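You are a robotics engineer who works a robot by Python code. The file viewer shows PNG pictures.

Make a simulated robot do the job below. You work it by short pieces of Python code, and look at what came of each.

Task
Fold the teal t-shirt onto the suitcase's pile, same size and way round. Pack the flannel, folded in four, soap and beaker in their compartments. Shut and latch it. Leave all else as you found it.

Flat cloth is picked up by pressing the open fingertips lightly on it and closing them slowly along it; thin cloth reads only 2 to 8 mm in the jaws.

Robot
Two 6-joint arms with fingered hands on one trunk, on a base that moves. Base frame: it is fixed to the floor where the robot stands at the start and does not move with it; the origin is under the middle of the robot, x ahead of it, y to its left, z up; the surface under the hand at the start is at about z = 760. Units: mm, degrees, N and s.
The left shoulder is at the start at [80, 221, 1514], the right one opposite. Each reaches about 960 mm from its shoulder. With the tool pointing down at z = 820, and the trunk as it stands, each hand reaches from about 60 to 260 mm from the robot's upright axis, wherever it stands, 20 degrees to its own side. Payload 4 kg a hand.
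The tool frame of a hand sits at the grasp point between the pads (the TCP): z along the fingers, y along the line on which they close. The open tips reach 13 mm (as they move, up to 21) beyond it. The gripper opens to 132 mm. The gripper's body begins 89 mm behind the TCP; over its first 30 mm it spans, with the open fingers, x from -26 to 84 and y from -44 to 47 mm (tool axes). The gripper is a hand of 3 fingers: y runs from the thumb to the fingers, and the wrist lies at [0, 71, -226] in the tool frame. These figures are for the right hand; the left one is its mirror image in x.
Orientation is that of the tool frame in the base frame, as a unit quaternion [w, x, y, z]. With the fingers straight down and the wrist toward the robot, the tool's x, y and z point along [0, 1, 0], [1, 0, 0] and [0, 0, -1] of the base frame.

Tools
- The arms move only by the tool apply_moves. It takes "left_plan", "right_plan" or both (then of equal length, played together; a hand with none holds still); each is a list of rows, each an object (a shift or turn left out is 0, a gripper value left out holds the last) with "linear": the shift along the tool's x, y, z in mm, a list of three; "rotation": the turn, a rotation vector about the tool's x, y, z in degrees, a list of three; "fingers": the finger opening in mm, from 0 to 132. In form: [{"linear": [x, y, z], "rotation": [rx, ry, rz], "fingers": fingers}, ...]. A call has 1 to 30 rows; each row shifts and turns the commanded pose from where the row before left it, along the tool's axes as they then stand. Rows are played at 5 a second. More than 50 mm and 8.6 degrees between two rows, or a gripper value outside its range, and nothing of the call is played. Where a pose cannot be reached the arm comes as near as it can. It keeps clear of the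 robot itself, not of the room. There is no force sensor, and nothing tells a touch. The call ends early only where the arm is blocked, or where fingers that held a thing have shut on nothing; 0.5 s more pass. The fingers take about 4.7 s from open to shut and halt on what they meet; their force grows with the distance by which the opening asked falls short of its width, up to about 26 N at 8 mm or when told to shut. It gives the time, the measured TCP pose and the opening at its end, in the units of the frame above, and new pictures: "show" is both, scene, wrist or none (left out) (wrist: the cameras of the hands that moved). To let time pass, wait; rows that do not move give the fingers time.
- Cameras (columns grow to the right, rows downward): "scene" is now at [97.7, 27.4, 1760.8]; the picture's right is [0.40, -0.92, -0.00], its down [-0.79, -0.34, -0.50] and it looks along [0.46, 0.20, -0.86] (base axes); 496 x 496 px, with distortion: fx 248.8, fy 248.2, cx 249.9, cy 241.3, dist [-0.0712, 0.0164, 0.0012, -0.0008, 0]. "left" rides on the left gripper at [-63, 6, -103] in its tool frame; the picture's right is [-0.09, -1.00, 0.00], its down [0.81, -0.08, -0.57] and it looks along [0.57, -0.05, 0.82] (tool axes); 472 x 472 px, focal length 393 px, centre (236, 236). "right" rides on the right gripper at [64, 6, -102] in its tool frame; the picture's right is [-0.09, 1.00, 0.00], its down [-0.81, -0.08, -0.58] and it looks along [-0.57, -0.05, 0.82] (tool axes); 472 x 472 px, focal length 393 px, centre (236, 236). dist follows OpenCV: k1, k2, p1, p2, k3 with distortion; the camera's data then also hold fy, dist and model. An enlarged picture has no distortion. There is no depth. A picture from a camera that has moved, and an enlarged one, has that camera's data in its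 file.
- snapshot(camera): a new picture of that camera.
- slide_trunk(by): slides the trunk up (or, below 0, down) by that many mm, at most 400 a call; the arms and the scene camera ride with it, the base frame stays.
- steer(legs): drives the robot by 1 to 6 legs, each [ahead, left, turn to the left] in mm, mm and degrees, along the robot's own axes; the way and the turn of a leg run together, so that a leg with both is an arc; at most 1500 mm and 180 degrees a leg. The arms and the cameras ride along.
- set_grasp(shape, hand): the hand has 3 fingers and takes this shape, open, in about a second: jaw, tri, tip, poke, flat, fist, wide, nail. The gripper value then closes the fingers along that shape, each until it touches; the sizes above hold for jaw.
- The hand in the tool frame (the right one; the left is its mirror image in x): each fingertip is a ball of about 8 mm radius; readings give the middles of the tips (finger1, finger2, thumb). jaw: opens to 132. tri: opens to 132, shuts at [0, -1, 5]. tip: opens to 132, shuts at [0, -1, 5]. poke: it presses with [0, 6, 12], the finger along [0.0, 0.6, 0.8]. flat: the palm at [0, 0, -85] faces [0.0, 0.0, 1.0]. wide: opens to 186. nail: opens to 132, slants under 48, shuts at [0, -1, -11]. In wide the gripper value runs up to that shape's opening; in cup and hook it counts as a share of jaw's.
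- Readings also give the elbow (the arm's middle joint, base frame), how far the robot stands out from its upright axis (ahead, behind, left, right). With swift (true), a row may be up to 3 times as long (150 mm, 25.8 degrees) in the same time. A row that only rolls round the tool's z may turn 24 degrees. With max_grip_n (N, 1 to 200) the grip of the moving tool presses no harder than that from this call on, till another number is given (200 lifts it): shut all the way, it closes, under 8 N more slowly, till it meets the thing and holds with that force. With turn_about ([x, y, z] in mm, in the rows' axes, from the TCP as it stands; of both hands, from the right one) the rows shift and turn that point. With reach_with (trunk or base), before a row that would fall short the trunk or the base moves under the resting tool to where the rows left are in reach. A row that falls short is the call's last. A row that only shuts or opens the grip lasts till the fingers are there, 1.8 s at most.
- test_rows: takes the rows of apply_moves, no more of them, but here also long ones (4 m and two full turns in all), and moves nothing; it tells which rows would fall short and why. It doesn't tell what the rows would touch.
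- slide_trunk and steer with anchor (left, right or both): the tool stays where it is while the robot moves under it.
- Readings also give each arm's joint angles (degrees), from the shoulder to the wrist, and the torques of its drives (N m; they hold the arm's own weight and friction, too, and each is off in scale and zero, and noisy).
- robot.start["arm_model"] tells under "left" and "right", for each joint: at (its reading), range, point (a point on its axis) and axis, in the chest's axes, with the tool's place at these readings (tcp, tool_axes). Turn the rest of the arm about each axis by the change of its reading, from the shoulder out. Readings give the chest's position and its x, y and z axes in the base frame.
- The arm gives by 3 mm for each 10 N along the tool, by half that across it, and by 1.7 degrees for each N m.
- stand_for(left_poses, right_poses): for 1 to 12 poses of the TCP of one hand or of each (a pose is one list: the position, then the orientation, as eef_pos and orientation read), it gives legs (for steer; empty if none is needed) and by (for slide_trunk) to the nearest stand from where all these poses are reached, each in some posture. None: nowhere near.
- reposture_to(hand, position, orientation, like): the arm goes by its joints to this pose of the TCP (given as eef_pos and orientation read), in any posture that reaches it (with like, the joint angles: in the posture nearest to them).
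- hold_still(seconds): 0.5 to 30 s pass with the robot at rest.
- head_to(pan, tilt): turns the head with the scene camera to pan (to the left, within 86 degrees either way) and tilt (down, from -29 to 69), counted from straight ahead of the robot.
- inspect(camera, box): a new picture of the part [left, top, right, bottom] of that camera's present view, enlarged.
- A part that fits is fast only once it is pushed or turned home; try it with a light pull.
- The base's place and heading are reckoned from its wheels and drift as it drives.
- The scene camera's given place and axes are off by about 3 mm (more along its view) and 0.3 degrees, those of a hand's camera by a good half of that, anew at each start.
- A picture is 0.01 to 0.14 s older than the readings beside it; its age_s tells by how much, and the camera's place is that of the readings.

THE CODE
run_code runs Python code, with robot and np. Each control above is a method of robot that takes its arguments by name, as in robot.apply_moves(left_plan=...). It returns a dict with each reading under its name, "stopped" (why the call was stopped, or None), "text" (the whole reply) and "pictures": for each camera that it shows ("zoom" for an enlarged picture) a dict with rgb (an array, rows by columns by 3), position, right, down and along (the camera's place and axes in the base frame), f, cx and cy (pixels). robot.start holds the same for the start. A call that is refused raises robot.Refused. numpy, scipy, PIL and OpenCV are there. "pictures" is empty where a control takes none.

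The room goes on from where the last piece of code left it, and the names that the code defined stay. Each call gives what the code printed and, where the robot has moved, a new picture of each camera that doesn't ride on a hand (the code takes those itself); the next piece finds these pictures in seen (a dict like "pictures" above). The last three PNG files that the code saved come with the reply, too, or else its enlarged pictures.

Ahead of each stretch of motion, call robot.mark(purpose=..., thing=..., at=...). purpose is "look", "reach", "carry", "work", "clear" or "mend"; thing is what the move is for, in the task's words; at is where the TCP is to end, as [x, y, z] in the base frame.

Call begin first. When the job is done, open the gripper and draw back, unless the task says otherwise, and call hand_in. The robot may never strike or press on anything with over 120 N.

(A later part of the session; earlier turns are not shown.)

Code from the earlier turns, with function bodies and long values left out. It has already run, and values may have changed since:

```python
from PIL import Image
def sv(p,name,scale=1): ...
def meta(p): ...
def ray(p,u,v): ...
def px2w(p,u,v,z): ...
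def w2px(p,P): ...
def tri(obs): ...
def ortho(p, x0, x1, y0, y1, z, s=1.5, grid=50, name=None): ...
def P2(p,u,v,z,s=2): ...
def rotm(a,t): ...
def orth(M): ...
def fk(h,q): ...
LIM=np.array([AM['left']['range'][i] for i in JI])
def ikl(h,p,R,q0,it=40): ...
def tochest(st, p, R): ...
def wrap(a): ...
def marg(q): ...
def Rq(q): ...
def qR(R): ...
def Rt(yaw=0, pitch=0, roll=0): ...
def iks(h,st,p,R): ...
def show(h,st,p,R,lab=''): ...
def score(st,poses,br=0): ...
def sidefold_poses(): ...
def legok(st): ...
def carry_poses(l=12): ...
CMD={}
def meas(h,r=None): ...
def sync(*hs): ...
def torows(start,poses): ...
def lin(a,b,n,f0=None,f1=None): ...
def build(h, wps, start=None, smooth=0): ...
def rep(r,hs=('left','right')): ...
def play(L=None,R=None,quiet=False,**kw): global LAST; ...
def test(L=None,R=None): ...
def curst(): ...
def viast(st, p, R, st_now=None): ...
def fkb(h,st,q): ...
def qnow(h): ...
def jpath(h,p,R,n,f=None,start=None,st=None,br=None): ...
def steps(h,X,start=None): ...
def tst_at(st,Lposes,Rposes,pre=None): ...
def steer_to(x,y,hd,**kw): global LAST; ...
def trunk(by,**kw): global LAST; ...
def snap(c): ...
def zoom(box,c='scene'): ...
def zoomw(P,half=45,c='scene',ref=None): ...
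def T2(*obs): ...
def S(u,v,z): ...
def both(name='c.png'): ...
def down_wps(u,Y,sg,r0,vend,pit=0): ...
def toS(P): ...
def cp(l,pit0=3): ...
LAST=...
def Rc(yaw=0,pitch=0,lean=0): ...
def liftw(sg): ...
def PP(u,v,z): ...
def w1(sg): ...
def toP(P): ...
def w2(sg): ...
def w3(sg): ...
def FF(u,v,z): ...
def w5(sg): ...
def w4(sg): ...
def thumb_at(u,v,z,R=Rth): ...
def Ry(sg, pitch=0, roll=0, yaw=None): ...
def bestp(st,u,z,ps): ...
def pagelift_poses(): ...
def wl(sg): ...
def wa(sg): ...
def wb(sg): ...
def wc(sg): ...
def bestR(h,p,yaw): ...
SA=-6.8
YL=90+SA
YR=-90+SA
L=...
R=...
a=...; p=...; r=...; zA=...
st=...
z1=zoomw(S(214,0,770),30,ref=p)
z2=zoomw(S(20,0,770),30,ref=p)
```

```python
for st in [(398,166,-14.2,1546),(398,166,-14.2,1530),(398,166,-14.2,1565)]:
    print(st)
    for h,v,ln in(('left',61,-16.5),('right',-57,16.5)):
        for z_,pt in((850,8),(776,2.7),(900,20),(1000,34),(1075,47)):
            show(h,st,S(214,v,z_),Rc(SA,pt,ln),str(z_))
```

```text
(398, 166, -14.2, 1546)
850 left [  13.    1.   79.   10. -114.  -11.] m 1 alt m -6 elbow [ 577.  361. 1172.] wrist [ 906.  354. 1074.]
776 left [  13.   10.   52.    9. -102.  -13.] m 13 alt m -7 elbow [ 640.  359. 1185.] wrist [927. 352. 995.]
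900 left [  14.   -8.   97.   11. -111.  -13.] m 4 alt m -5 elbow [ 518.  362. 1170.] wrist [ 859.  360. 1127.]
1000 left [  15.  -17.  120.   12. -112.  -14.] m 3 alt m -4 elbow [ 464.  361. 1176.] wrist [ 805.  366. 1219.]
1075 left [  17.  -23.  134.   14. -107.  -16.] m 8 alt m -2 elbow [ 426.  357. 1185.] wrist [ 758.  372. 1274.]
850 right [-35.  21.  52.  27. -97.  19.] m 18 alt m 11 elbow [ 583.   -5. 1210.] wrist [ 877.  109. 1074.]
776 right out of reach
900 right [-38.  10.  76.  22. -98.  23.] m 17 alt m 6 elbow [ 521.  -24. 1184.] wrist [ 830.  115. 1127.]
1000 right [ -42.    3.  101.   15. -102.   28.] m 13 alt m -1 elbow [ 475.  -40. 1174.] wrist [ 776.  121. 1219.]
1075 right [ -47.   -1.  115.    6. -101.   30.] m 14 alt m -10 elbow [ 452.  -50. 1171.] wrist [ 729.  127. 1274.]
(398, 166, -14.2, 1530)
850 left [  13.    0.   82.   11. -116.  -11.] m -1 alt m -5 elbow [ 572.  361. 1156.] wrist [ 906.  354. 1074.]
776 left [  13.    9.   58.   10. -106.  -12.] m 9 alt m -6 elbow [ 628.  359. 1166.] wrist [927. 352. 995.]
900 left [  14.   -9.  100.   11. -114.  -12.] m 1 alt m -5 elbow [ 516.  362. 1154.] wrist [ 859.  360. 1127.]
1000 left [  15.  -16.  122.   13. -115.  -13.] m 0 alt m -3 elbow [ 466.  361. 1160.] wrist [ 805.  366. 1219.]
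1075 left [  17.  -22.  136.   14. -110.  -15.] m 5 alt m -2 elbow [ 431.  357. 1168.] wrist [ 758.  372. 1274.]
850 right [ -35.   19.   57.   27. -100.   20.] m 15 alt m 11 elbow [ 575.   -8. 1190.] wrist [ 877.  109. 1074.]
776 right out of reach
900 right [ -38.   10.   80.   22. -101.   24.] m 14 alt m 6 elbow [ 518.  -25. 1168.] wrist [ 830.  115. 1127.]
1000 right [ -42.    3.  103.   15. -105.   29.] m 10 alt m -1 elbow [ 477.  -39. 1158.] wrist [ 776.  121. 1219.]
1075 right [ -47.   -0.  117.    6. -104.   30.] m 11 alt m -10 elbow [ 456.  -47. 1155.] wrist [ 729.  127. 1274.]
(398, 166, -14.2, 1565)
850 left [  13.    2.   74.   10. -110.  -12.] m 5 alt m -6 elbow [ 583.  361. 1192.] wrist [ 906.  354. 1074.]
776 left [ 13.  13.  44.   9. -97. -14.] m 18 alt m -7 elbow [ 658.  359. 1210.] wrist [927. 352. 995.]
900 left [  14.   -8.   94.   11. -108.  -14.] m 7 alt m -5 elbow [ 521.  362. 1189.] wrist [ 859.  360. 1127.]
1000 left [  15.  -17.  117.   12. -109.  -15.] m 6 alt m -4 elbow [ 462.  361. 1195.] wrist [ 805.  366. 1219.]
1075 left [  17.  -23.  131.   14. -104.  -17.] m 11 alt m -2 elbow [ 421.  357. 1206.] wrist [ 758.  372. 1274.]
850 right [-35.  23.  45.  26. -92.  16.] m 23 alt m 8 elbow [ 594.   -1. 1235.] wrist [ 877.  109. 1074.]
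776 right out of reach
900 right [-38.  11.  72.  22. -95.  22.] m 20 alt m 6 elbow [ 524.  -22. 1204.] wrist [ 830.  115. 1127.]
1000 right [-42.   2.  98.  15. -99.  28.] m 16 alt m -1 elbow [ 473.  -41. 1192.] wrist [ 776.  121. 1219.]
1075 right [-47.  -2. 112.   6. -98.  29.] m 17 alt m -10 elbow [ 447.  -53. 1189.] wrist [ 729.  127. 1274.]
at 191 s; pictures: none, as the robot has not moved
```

```python
robot.mark(purpose='reach',thing='teal t-shirt',at=[float(v) for v in S(214,61,776)])
trunk(1550-LAST['chest position'][2])
steer_to(462,160,-5)
p=snap('scene')
z=zoomw(S(210,0,780),70,ref=p);sv(z,'z.png',2);zA=z
ortho(z,600,1150,50,400,767,s=2,name='o.png');
```

```text
t 193.1 stopped None base [398.0, 165.9, -14.2] chest [399.9, 165.9, 1549.6]
  left [ 911.1  348.9 1026.3] err [0. 0. 0.] [0. 0. 0.] w 50.2 tips [[-12.3, 32.9, 4.1], [12.4, 33.4, 5.3], [0.2, -34.4, 3.8]] q [27.4, -8.0, 0.0, 115.0, 44.0, -107.5, 58.3] tq [1.36, 4.72, -0.68, 7.23, 0.65, -0.07, -0.25]
  right [ 792.5  111.5 1025.8] err [0. 0. 0.] [0. 0. 0.] w 49.2 tips [[11.7, 32.6, 4.5], [-12.5, 32.5, 5.2], [0.0, -34.0, 4.9]] q [-24.6, -5.8, 0.0, 111.5, 49.8, -93.7, 80.8] tq [-0.25, 7.32, -0.27, 10.88, 1.13, 0.24, 0.16]
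t 195.0 stopped None base [464.4, 162.5, -4.8] chest [463.3, 160.1, 1549.4]
  left [ 939.2  421.9 1027.4] err [0. 0. 0.] [0. 0. 0.] w 50.2 tips [[-12.3, 32.9, 4.1], [12.4, 33.4, 5.3], [0.2, -34.4, 3.8]] q [27.5, -8.0, 0.0, 115.2, 44.1, -107.6, 58.2] tq [0.39, 5.49, -1.02, 7.11, 0.53, 0.12, -0.13]
  right [ 859.8  168.4 1027.3] err [0. 0. 0.] [0. 0. 0.] w 49.2 tips [[11.7, 32.6, 4.5], [-12.5, 32.5, 5.2], [0.0, -34.0, 4.9]] q [-24.6, -5.9, 0.0, 111.7, 49.8, -93.8, 80.9] tq [0.3, 7.93, -0.07, 10.19, 1.22, 0.23, 0.03]
at 195 s; pictures: scene, z.png, o.png
```

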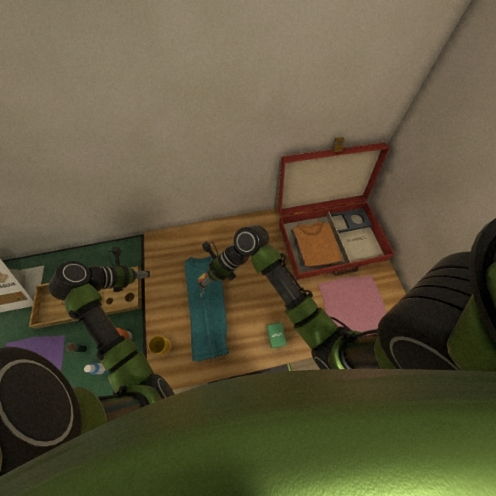

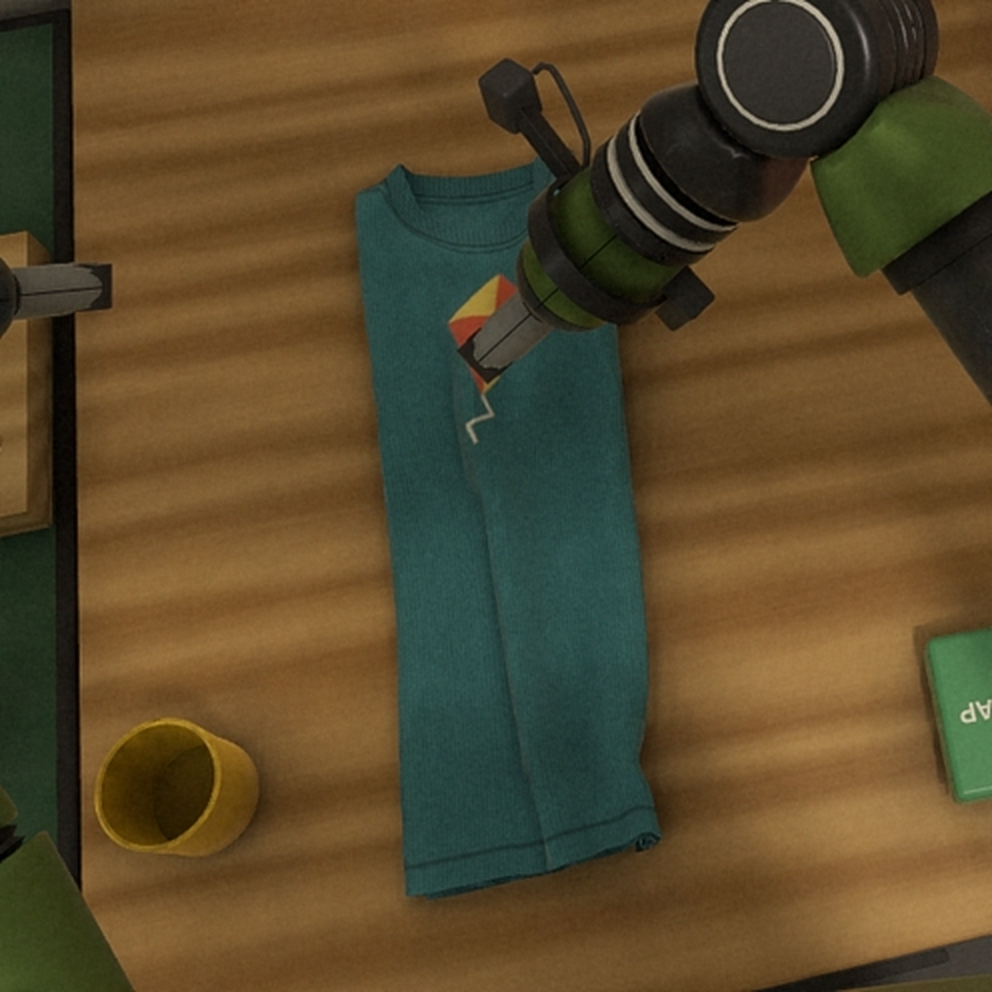

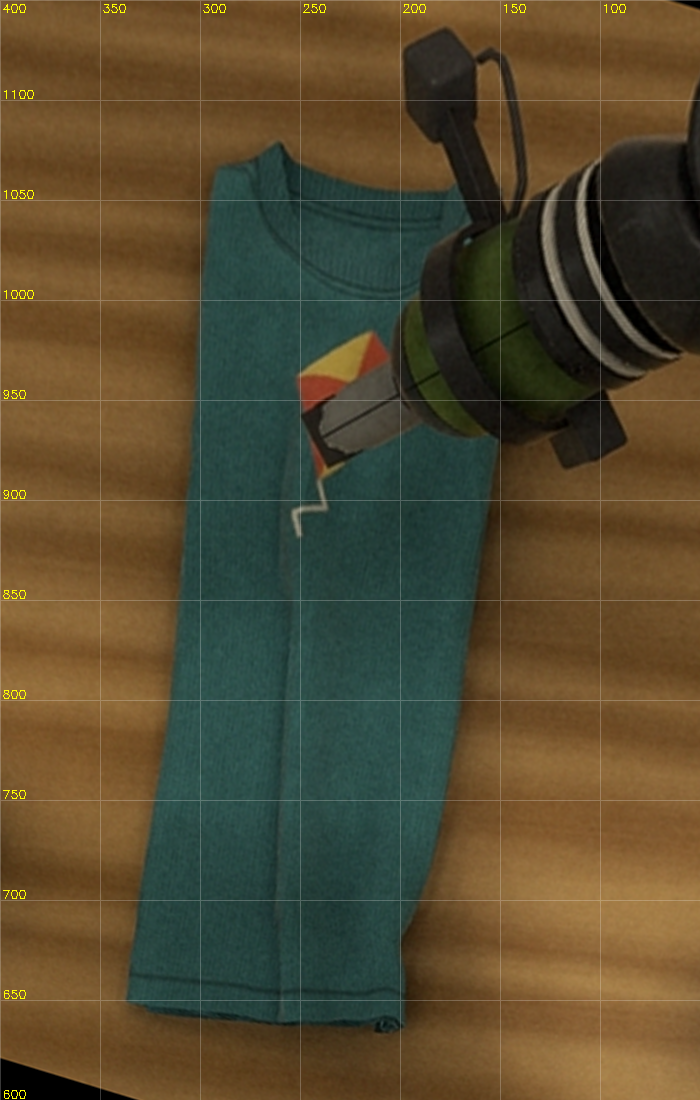

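```python
LN=16;VL,VR=61.5,-58.5;UC=214
L=jpath('left',S(UC-4,VL+14,860),Rc(SA,10,-LN),12,f=50);L+=build('left',[(4,S(UC,VL,803),Rc(SA,4.5,-LN),50)],start=(L[-1][0],L[-1][1]))
R=jpath('right',S(UC-4,VR-14,860),Rc(SA,10,LN),12,f=50);R+=build('right',[(4,S(UC,VR,803),Rc(SA,4.5,LN),50)],start=(R[-1][0],R[-1][1]))
print(steps('left',L),steps('right',R))
st=curst()
def camc(h,X): return X[0]+X[1]@np.array([-63 if h=='left' else 64,6,-102.])
for i in range(16): print(i,np.round(L[i][0]),np.round(R[i][0]),round(np.linalg.norm(camc('left',L[i])-camc('right',R[i]))),[round(marg(iks(h,st,X[i][0],X[i][1])[0])) for h,X in(('left',L),('right',R))])
r=robot.test_rows(left_plan=torows(CMD['left'],L),right_plan=torows(CMD['right'],R));print(r['text'])
print(np.linalg.norm(camc('left',(S(UC,68.5,776),Rc(SA,2.7,-11)))-camc('right',(S(UC,-68.5,776),Rc(SA,2.7,11)))))
```

```text
(np.float64(20.7), np.float64(7.5)) (np.float64(15.9), np.float64(4.9))
0 [ 940.  415. 1012.] [ 863.  168. 1012.] 240 [7, 20]
1 [940. 406. 997.] [866. 167. 997.] 222 [6, 19]
2 [939. 397. 982.] [867. 166. 982.] 203 [6, 19]
3 [936. 388. 967.] [868. 166. 967.] 185 [5, 18]
4 [932. 378. 952.] [868. 166. 953.] 168 [5, 18]
5 [926. 367. 938.] [867. 165. 938.] 151 [4, 17]
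6 [918. 357. 924.] [865. 165. 925.] 135 [4, 17]
7 [909. 346. 910.] [862. 165. 911.] 120 [3, 16]
8 [899. 336. 896.] [858. 165. 898.] 108 [3, 15]
9 [886. 327. 884.] [852. 165. 885.] 97 [2, 15]
10 [872. 318. 871.] [846. 164. 872.] 88 [2, 14]
11 [857. 310. 860.] [839. 163. 860.] 82 [1, 14]
12 [858. 307. 846.] [841. 167. 846.] 75 [2, 15]
13 [858. 303. 832.] [842. 170. 832.] 68 [4, 17]
14 [859. 300. 817.] [844. 173. 817.] 61 [5, 18]
15 [859. 296. 803.] [845. 177. 803.] 54 [7, 20]
every row is in reach
left fingertips at the last pose, as now bent (base frame): [[892.0, 279.0, 803.0], [895.0, 302.0, 796.0], [827.0, 299.0, 795.0]]
right fingertips at the last pose, as now bent (base frame): [[881.0, 185.0, 804.0], [879.0, 162.0, 797.0], [813.0, 181.0, 796.0]]
51.25873790035169
at 195 s; pictures: scene
```

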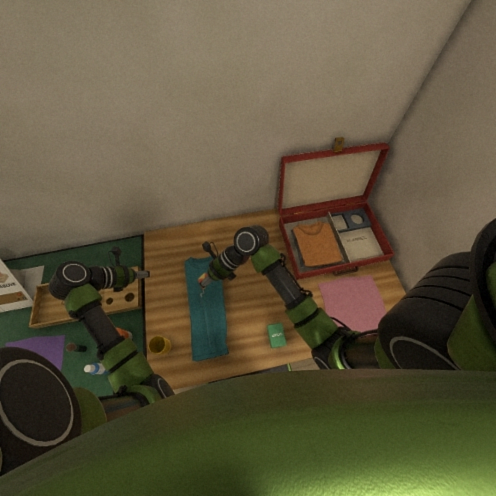

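```python
L=jpath('left',S(UC-4,VL+14,860),Rc(SA,14,-LN),12,f=50);L+=build('left',[(4,S(UC,VL,803),Rc(SA,4.5,-LN),50)],start=(L[-1][0],L[-1][1]))
R=jpath('right',S(UC-4,VR-14,860),Rc(SA,14,LN),12,f=50);R+=build('right',[(4,S(UC,VR,803),Rc(SA,4.5,LN),50)],start=(R[-1][0],R[-1][1]))
r=play(L,R)
a,b=both('c.png')
```

```text
t 198.8 stopped None base [464.4, 162.5, -4.8] chest [467.1, 160.3, 1549.4]
  left [860.4 296.2 802.5] err [ 1.1  0.3 -0.5] [-0.   0.1 -0.2] w 50.2 tips [[-12.3, 32.9, 4.1], [12.4, 33.4, 5.3], [0.2, -34.4, 3.8]] q [1.5, 1.5, 0.0, 68.9, 10.5, -107.3, -10.1] tq [1.06, 6.17, -0.74, 6.43, 0.28, -0.68, -0.2]
  right [846.6 176.7 802.6] err [ 1.5 -0.1 -0.4] [ 0.1 -0.1  0.1] w 49.2 tips [[11.7, 32.6, 4.5], [-12.5, 32.5, 5.2], [0.0, -34.0, 4.9]] q [-30.5, 9.9, 0.0, 58.4, 29.5, -93.5, 20.9] tq [-1.36, 11.28, -0.04, 8.52, 0.79, -0.13, 0.07]
at 199 s; pictures: scene, c.png
```

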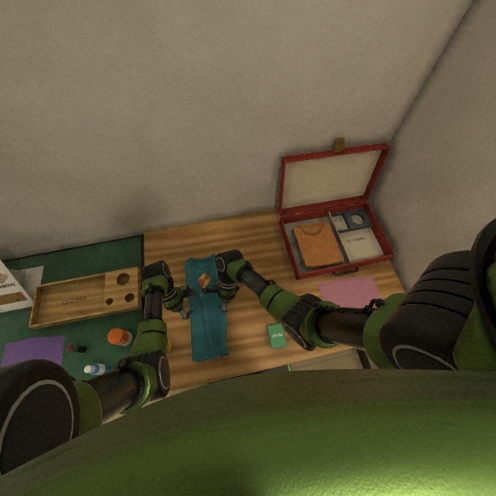

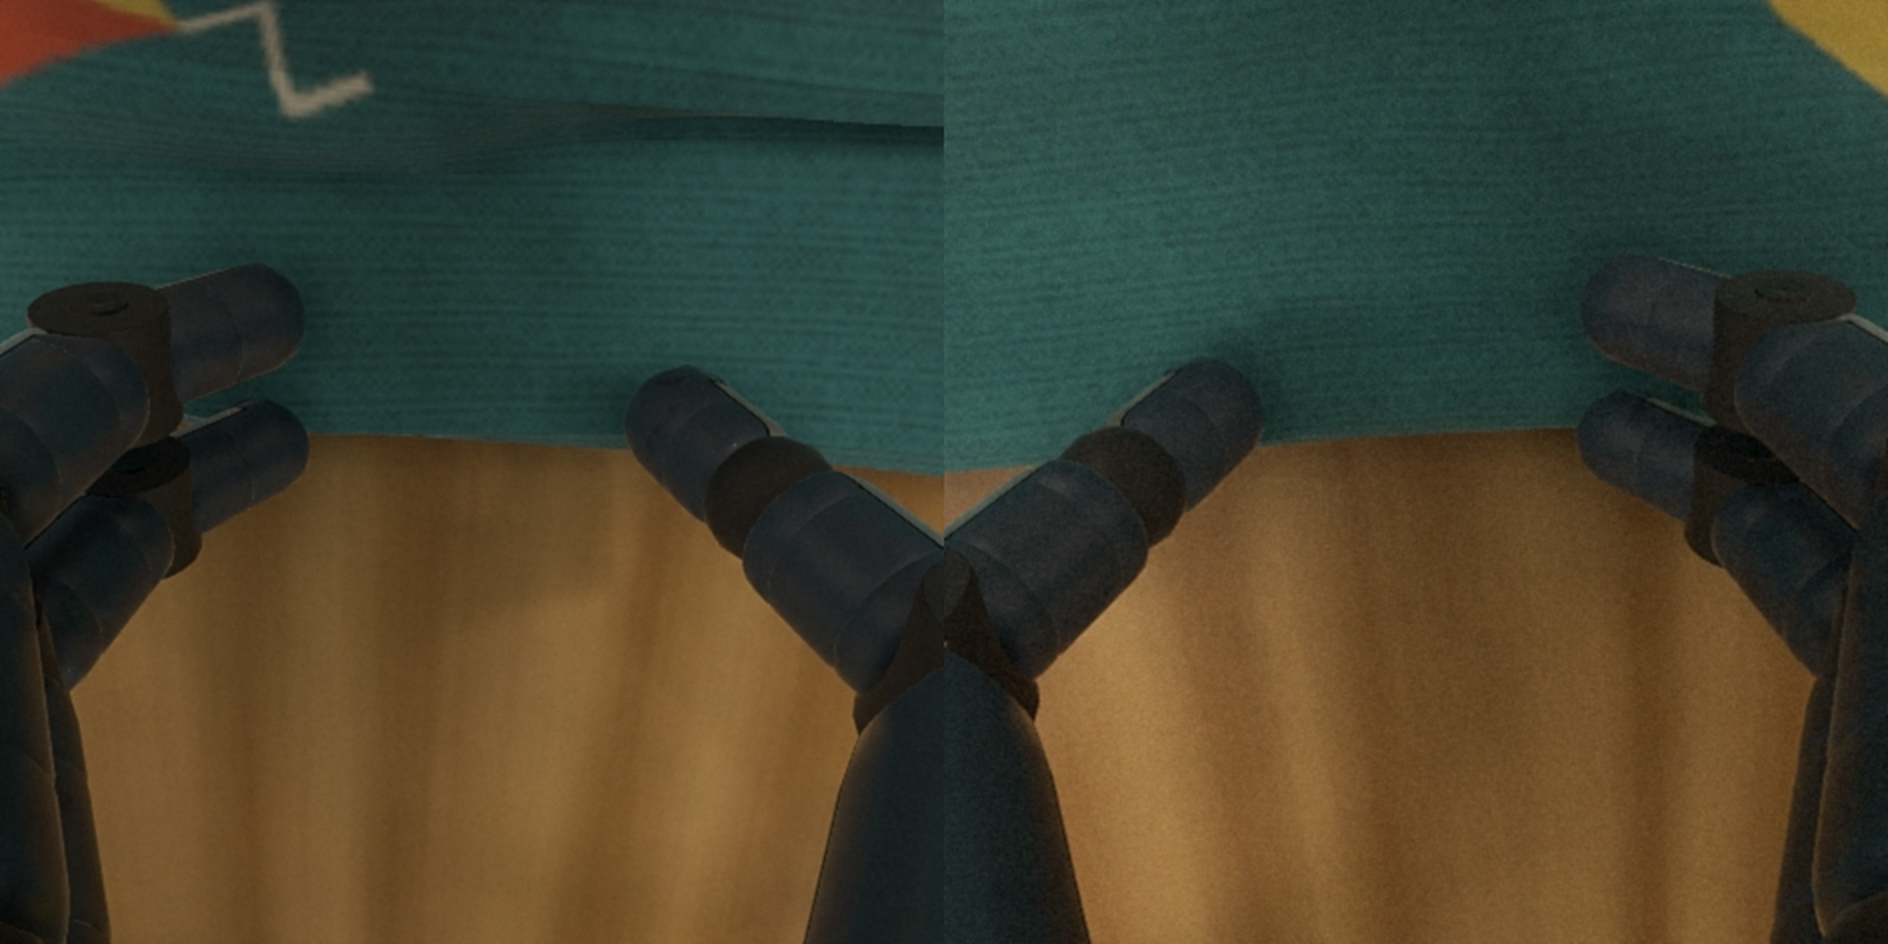

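```python
for z_ in (763,770,778):
    print(z_,toS(P2(a,470,440,z_)),toS(P2(b,476,432,z_)))
print(T2((a,368,85),(zA,475,440)),T2((a,175,25),(zA,484,390)))
for h in('left','right'):
    P,Rr=CMD[h]
    P=P.copy();P[2]=776.5
    print(h,[ (toS(P+Rr@np.array(t)).tolist(),round((P+Rr@np.array(t))[2],1)) for t in LAST[h+'_fingertips']])
```

```text
763 [217.   76.3] [218.7 -70.8]
770 [216.8  74.2] [218.5 -68.8]
778 [216.6  71.9] [218.2 -66.5]
(array([875. , 247.4, 793.5]), np.float64(0.7)) (array([905.5, 236.8, 786.2]), np.float64(0.4))
left [([246.8, 48.5], np.float64(778.5)), ([248.0, 72.0], np.float64(770.6)), ([180.0, 60.6], np.float64(770.1))]
right [([246.6, -46.0], np.float64(778.0)), ([247.1, -69.1], np.float64(770.6)), ([180.5, -57.1], np.float64(769.1))]
at 199 s; pictures: none, as the robot has not moved
```

```python
VR=-57.5
L=build('left',[(3,S(UC-1,VL,779),Rc(SA,3.6,-LN),50),(2,S(UC-1,VL,776.3),None,50),(10,S(UC-1,VL,775.2),Rc(SA,3,-LN),0),(2,None,None,0)])
R=build('right',[(3,S(UC-1,VR,780),Rc(SA,3.6,LN),50),(2,S(UC-1,VR,777.3),None,50),(10,S(UC-1,VR,776.0),Rc(SA,3,LN),0),(2,None,None,0)])
robot.mark(purpose='reach',thing='teal t-shirt',at=[float(v) for v in L[-1][0]])
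r=play(L,R)
a,b=both('c.png')
```

```text
t 202.3 stopped None base [464.4, 162.5, -4.8] chest [466.1, 160.0, 1549.4]
  left [860.1 295.8 776. ] err [ 1.8 -0.2  0.8] [-0.1 -0.1 -0.2] w 11.2 tips [[-12.6, 8.6, 3.1], [11.4, 7.7, 3.2], [0.0, -6.9, 1.4]] q [1.5, 5.1, 0.0, 59.3, 10.3, -102.7, -11.0] tq [0.43, 5.05, -0.57, 4.86, 0.03, -0.45, 0.02]
  right [846.6 177.5 776.8] err [ 2.4 -0.4  0.8] [-0.  -0.2  0.1] w 14.1 tips [[12.4, 9.9, 3.0], [-11.9, 11.6, 2.9], [-1.4, -7.5, -0.6]] q [-30.3, 14.4, 0.0, 46.9, 29.8, -88.7, 17.7] tq [-0.62, 10.3, -0.01, 6.89, 0.55, -0.37, 0.23]
at 202 s; pictures: scene, c.png
```

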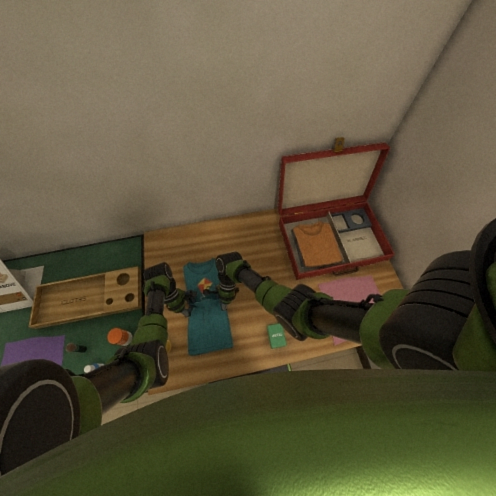

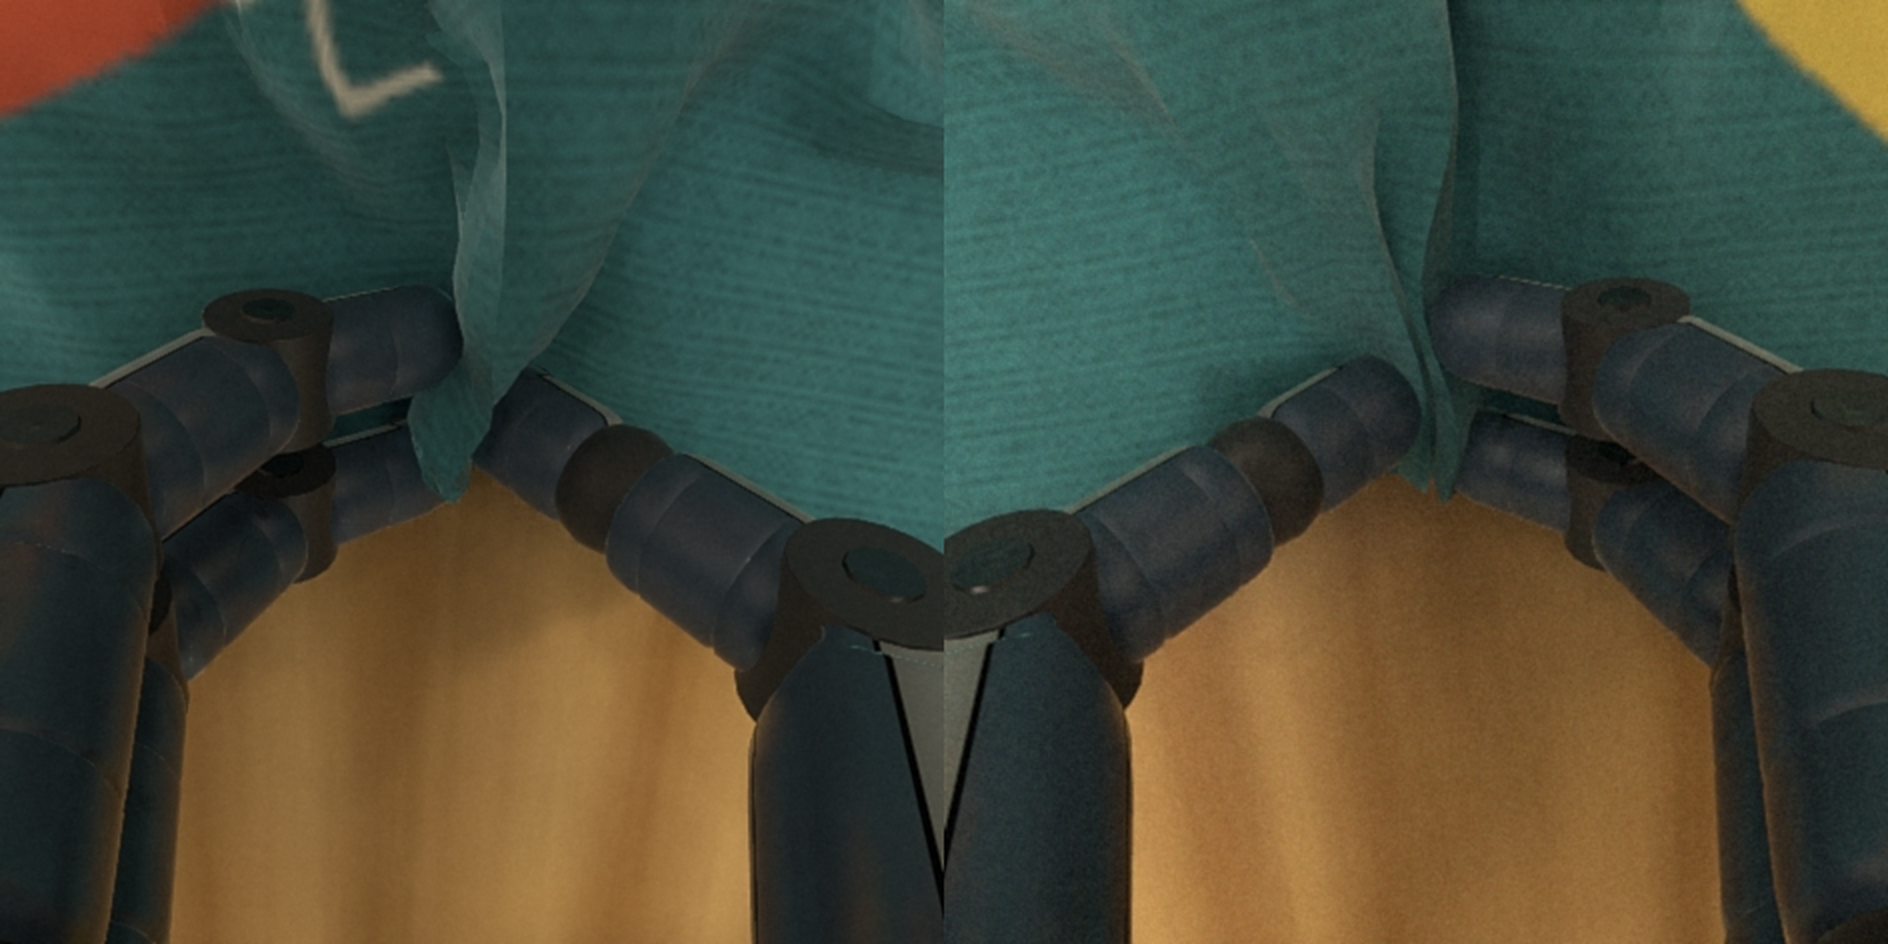

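```python
def lift(v,dv,ln): return [(3,S(UC,v+dv*.3,812),Rc(SA,10,ln),None),(5,S(UC,v+dv,905),Rc(SA,23,ln),None),(4,S(UC,v+dv,1000),Rc(SA,36,ln),None),(4,S(UC,v+dv,1075),Rc(SA,47,ln),None)]
L=build('left',lift(VL,4,-LN));R=build('right',lift(VR,-4,LN))
print(steps('left',L),steps('right',R))
r=robot.test_rows(left_plan=torows(CMD['left'],L),right_plan=torows(CMD['right'],R));print(r['text'])
if 'every row is in reach' in r['text']:
    robot.mark(purpose='work',thing='teal t-shirt',at=[float(v) for v in L[-1][0]])
    r=play(L,R)
    a,b=both('c.png')
    p=snap('scene');z=zoomw(S(214,0,990),50,ref=p);sv(z,'z.png',2)
```

```text
(np.float64(23.8), np.float64(3.3)) (np.float64(23.8), np.float64(3.3))
every row is in reach
left fingertips at the last pose, as now bent (base frame): [[866.0, 286.0, 1081.0], [872.0, 309.0, 1076.0], [857.0, 299.0, 1068.0]]
right fingertips at the last pose, as now bent (base frame): [[854.0, 185.0, 1083.0], [857.0, 161.0, 1079.0], [841.0, 174.0, 1069.0]]
t 206.1 stopped None base [464.4, 162.5, -4.8] chest [464.6, 160.1, 1549.4]
  left [ 860.8  299.7 1074.9] err [ 1.  -0.2 -0.1] [-0.  -0.   0.1] w 7.4 tips [[-12.0, 8.4, 4.5], [12.5, 8.0, 3.2], [0.3, -6.4, 0.1]] q [5.5, -27.7, 0.0, 136.6, 13.3, -104.2, -14.5] tq [1.07, -1.49, -0.63, 7.86, 0.43, 0.09, -0.15]
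  right [ 846.4  173.2 1075.3] err [ 1.7 -0.6  0.3] [0.  0.  0.1] w 12.0 tips [[11.9, 10.1, 4.1], [-12.5, 10.9, 4.3], [-0.4, -7.0, -0.3]] q [-48.1, -13.3, 0.0, 126.4, 3.5, -100.0, 39.7] tq [-1.0, 4.45, -0.13, 10.97, -0.03, 0.48, 0.17]
at 208 s; pictures: scene, c.png, z.png
```

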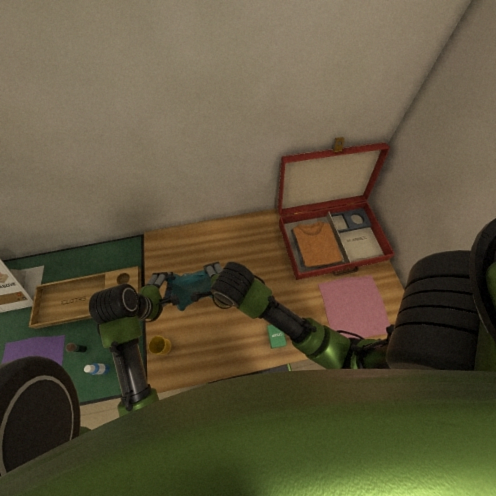

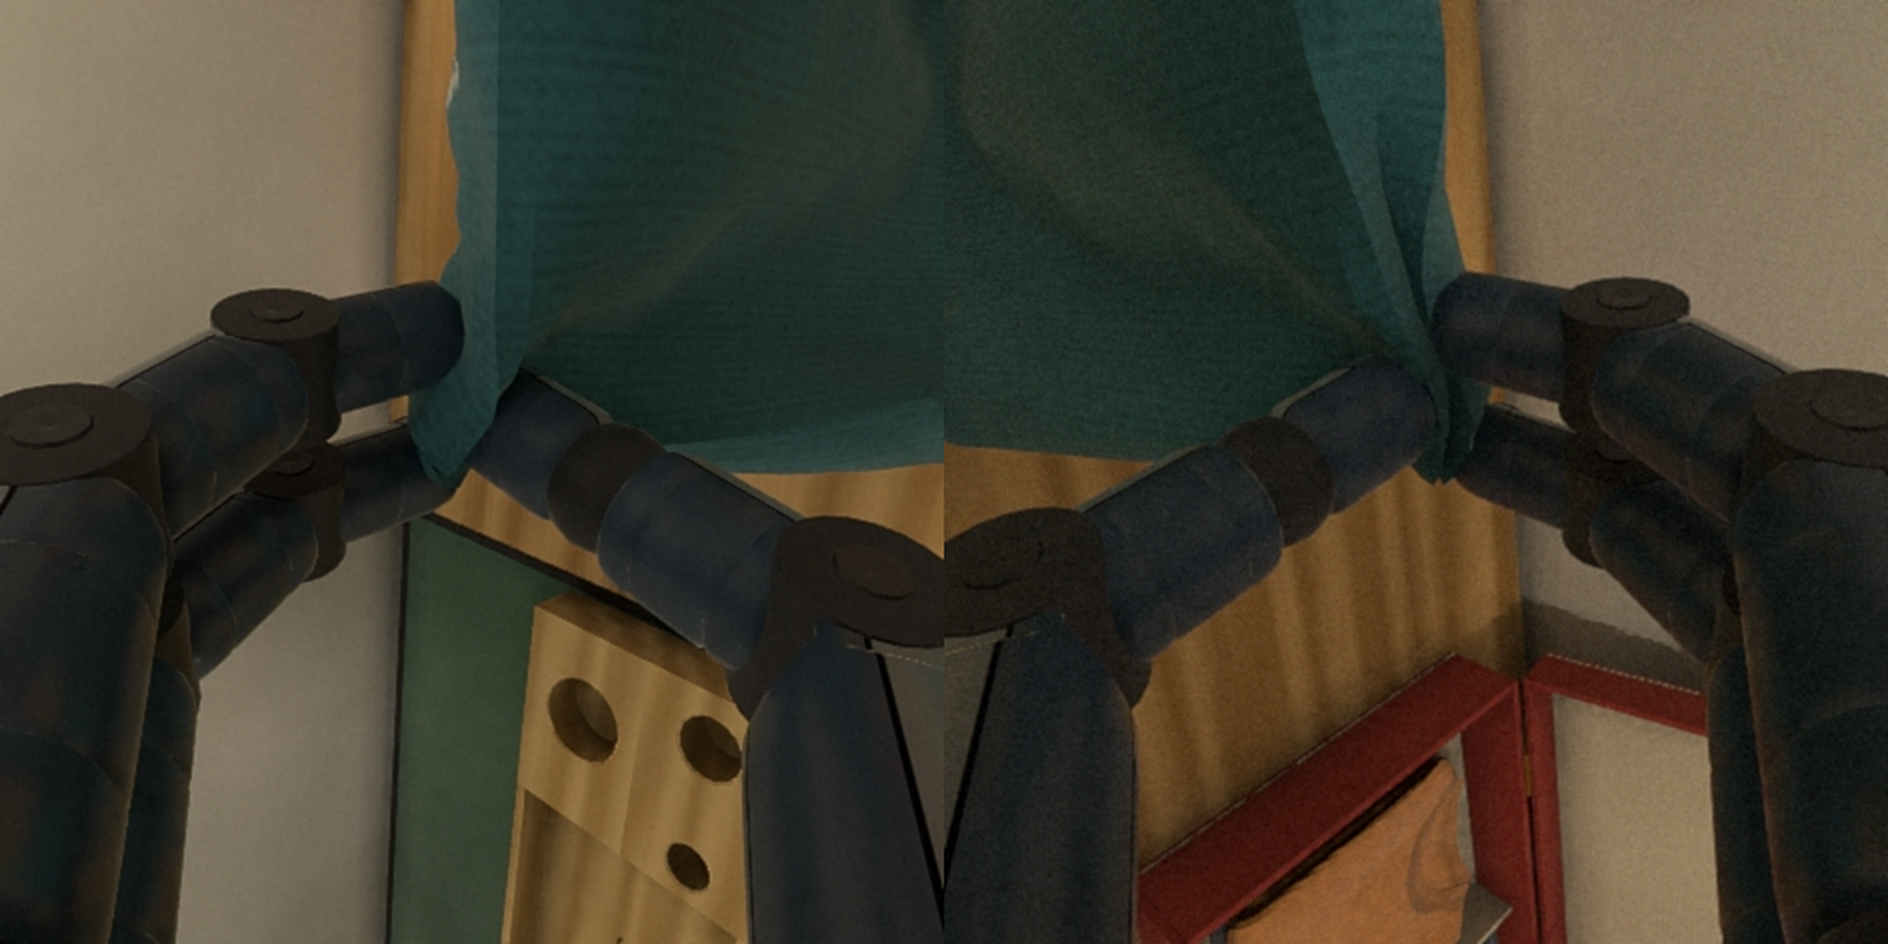

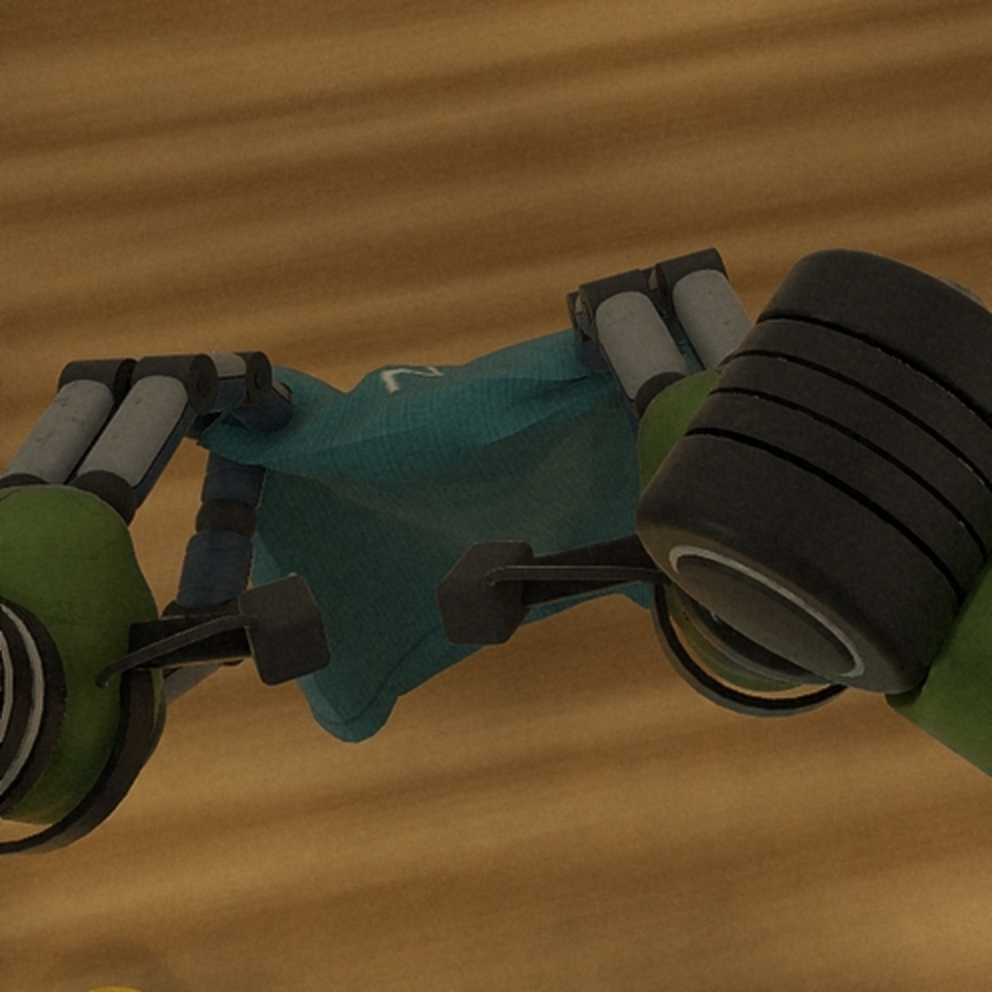

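```python
robot.mark(purpose='carry',thing='teal t-shirt',at=[float(v) for v in PP(16,63,841)])
steer_to(425,-205,-4.3)
p=snap('scene')
z=zoomw(PP(110,0,800),55,ref=p);sv(z,'z.png',2);zA=z
ortho(z,800,1150,-480,-130,799,s=2.5,name='o.png')
a,b=both('c.png')
```

```text
t 210.7 stopped None base [424.1, -214.5, -4.4] chest [424.0, -214.8, 1549.4]
  left [ 819.6  -72.7 1075. ] err [0. 0. 0.] [0. 0. 0.] w 7.4 tips [[-12.0, 8.4, 4.5], [12.5, 8.0, 3.2], [0.3, -6.4, 0.1]] q [5.4, -27.7, 0.0, 136.6, 13.3, -104.2, -14.4] tq [0.81, -1.24, -0.65, 7.76, 0.29, 0.16, -0.1]
  right [ 805.2 -198.5 1074.8] err [0. 0. 0.] [0. 0. 0.] w 11.8 tips [[11.9, 10.1, 4.1], [-12.5, 10.9, 4.3], [-0.6, -6.7, -0.1]] q [-48.2, -13.3, 0.0, 126.4, 3.5, -99.9, 39.8] tq [-0.46, 4.41, -0.03, 10.79, 0.19, 0.45, 0.09]
at 212 s; pictures: scene, z.png, o.png, c.png
```

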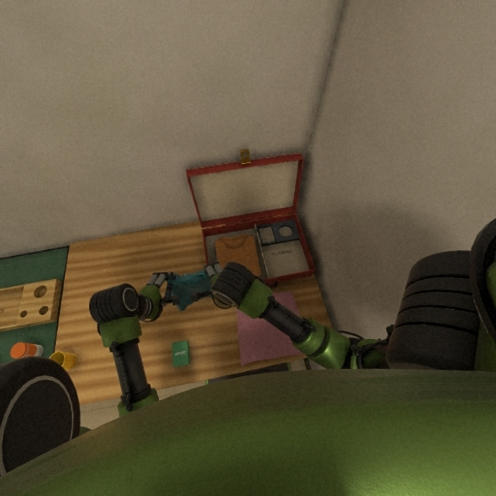

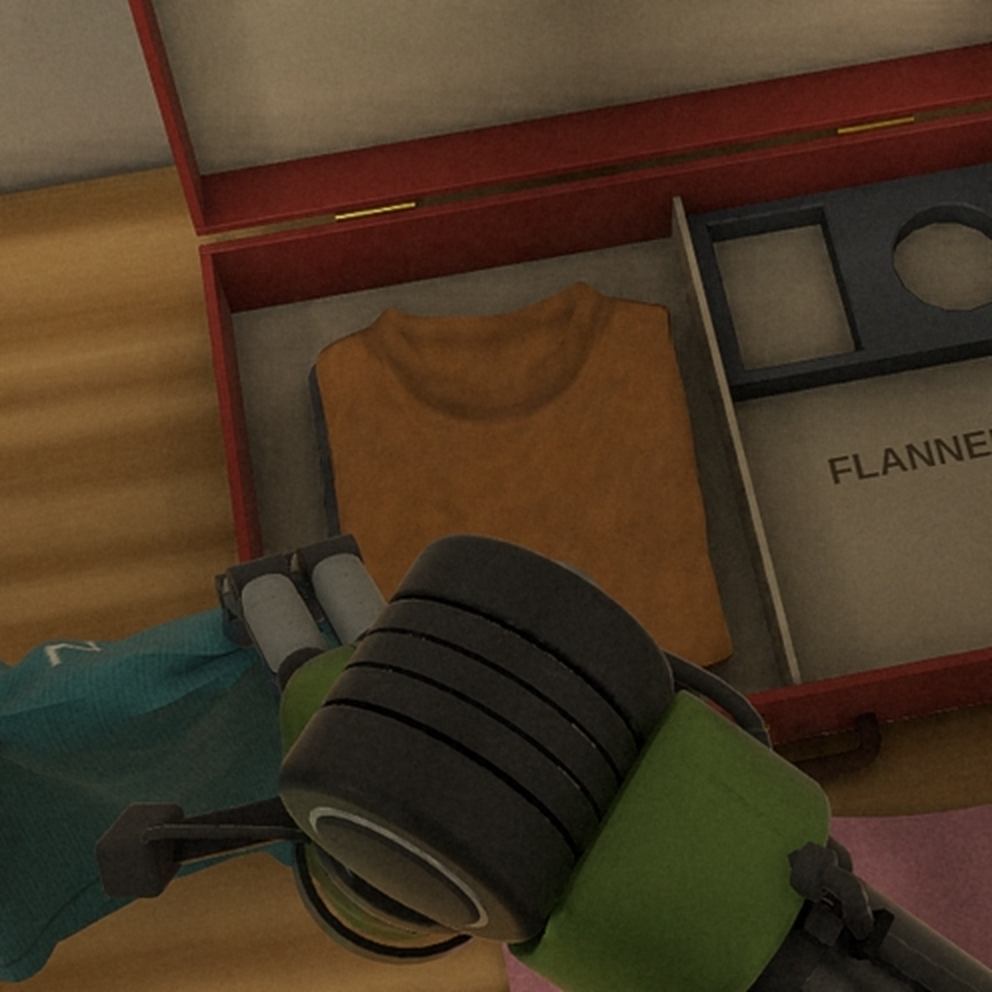

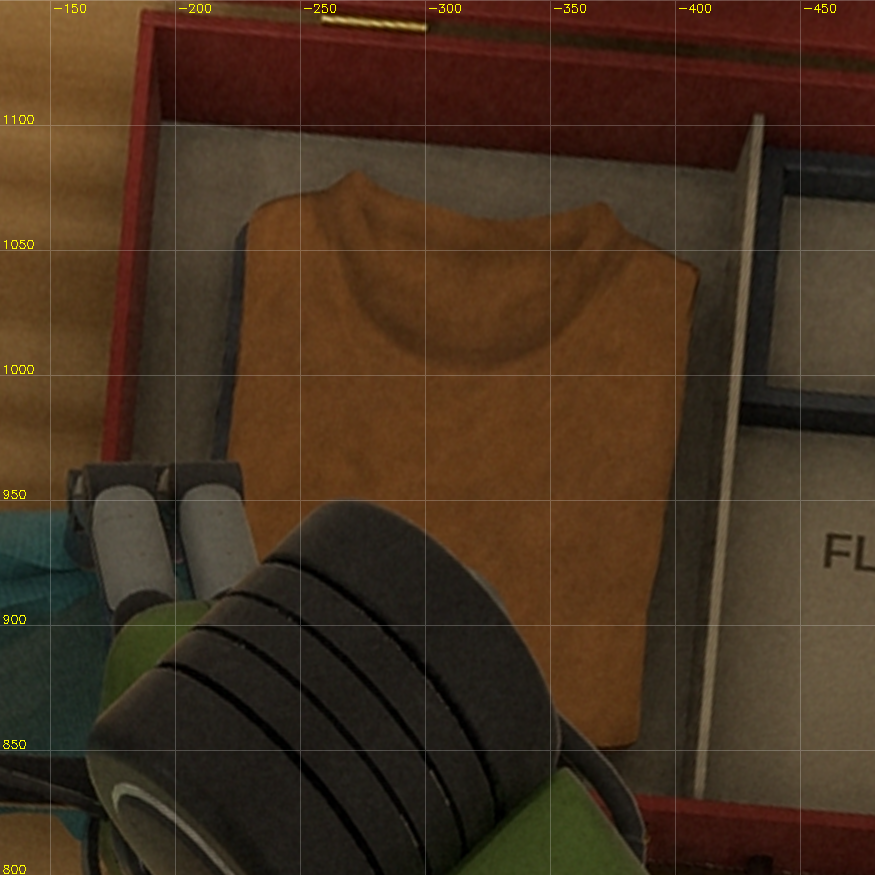

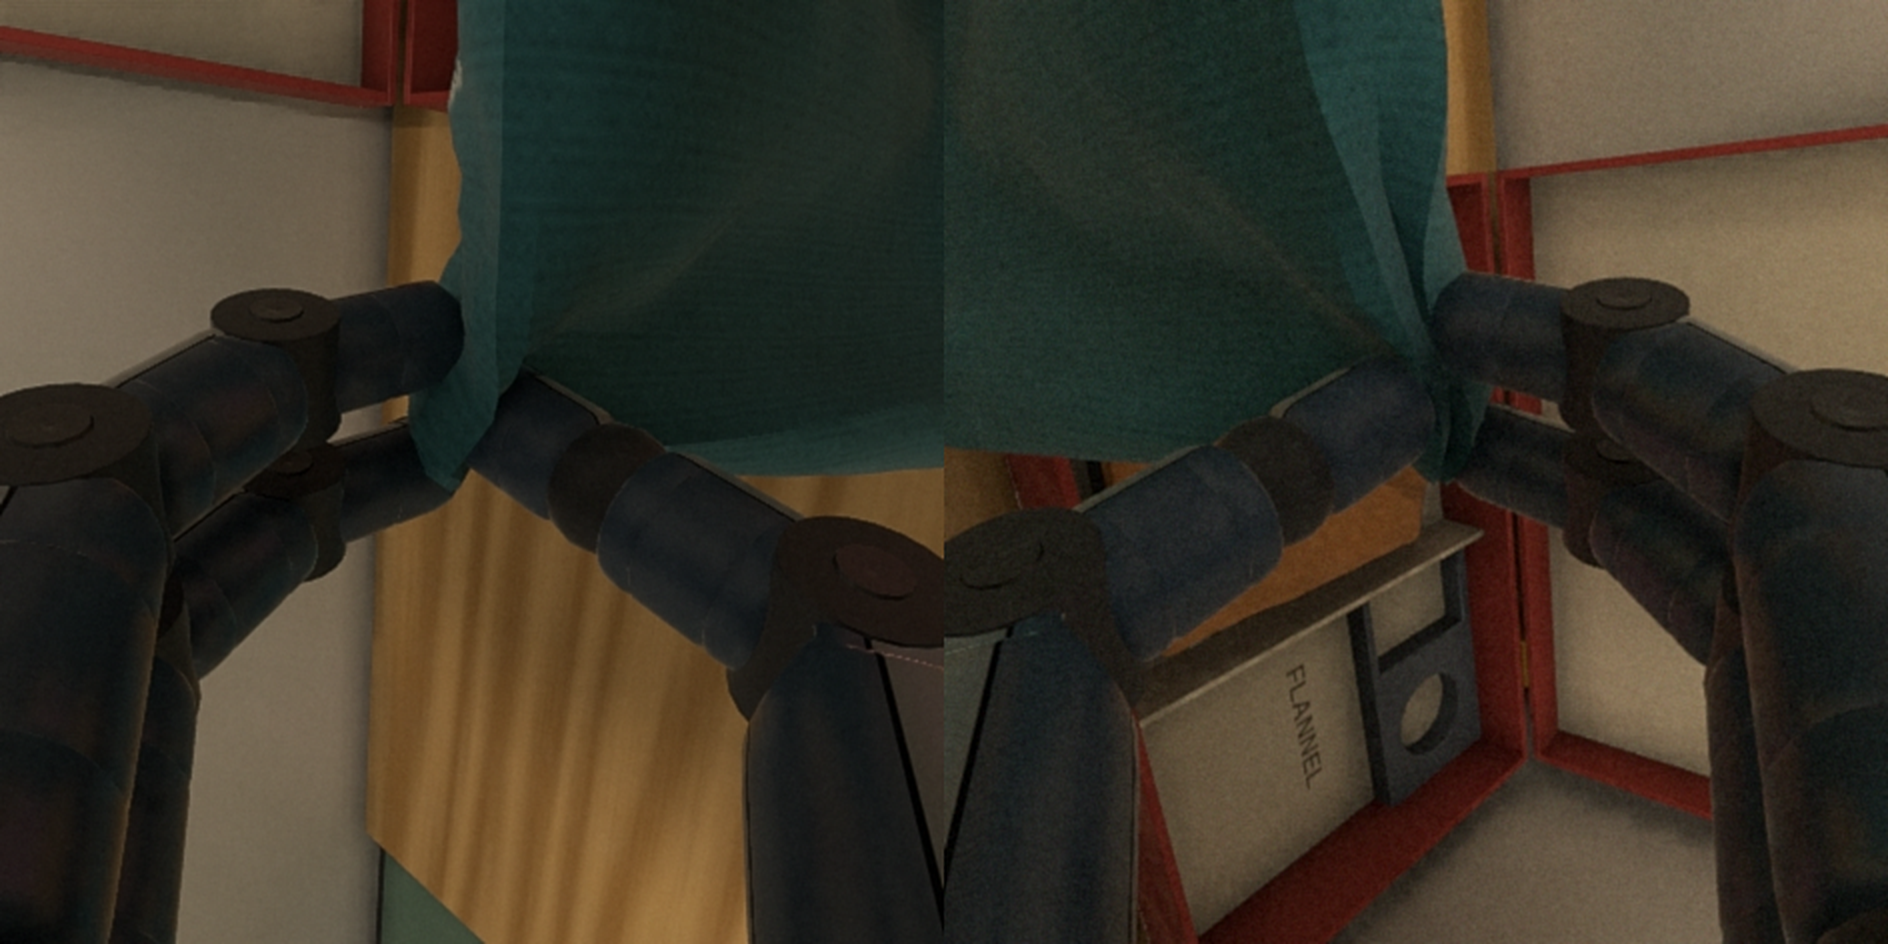

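```python
print('BL',P2(zA,200,246,830),'orange',[np.round(P2(zA,*uv,799)) for uv in [(318,355),(668,307),(732,657),(386,308),(581,283)]],'dark',[np.round(P2(zA,*uv,785)) for uv in [(309,372),(328,535)]])
PO=np.array([858.,-296.]);PA=-5.8
d=63.3;l=16
def w1(sg): return [(2,(CMD['left' if sg>0 else 'right'][0]*.88+.12*PP(130,sg*d,1062)),None,None),(7,PP(130,sg*d,1062),Rc(PA,47,-sg*l),None),(4,PP(214,sg*d,1030),Rc(PA,45,-sg*l),None),(3,PP(228,sg*d,1020),None,None)]
L=build('left',w1(1),smooth=2);R=build('right',w1(-1),smooth=2)
print(steps('left',L),steps('right',R))
r=robot.test_rows(left_plan=torows(CMD['left'],L),right_plan=torows(CMD['right'],R));print(r['text'])
if 'every row is in reach' in r['text']:
    r=play(L,R)
    a,b=both('c.png')
    p=snap('scene');z=zoomw(PP(200,0,900),50,ref=p);sv(z,'z.png',2);zA=z
```

```text
BL [1125.9 -188.8  830. ] orange [array([1065., -232.,  799.]), array([1041., -410.,  799.]), array([ 852., -384.,  799.]), array([1082., -271.,  799.]), array([1068., -371.,  799.])] dark [array([1065., -225.,  785.]), array([ 974., -214.,  785.])]
(np.float64(30.9), np.float64(0.5)) (np.float64(31.1), np.float64(0.5))
every row is in reach
left fingertips at the last pose, as now bent (base frame): [[1096.0, -268.0, 1025.0], [1103.0, -246.0, 1020.0], [1088.0, -255.0, 1015.0]]
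right fingertips at the last pose, as now bent (base frame): [[1087.0, -369.0, 1027.0], [1090.0, -393.0, 1023.0], [1075.0, -381.0, 1016.0]]
t 215.7 stopped None base [424.1, -214.4, -4.4] chest [427.4, -214.2, 1549.4]
  left [1091.7 -254.9 1019.6] err [ 0.5  1.2 -0.4] [0.  0.2 0.1] w 7.4 tips [[-12.0, 8.4, 4.5], [12.5, 8.0, 3.2], [0.3, -6.4, 0.1]] q [-16.5, 19.7, 0.0, 79.3, 10.7, -92.0, 5.7] tq [0.88, 13.97, -0.73, 7.48, 0.25, 0.22, -0.14]
  right [1078.8 -381.6 1019.8] err [ 0.4  0.4 -0.2] [-0.  0.  0.] w 11.8 tips [[11.9, 10.1, 4.1], [-12.5, 10.9, 4.3], [-0.6, -6.7, -0.1]] q [-5.6, 15.7, 0.0, 85.0, 11.6, -95.1, -2.5] tq [-1.11, 15.2, -0.09, 10.5, 0.5, 0.39, 0.19]
at 216 s; pictures: scene, c.png, z.png
```

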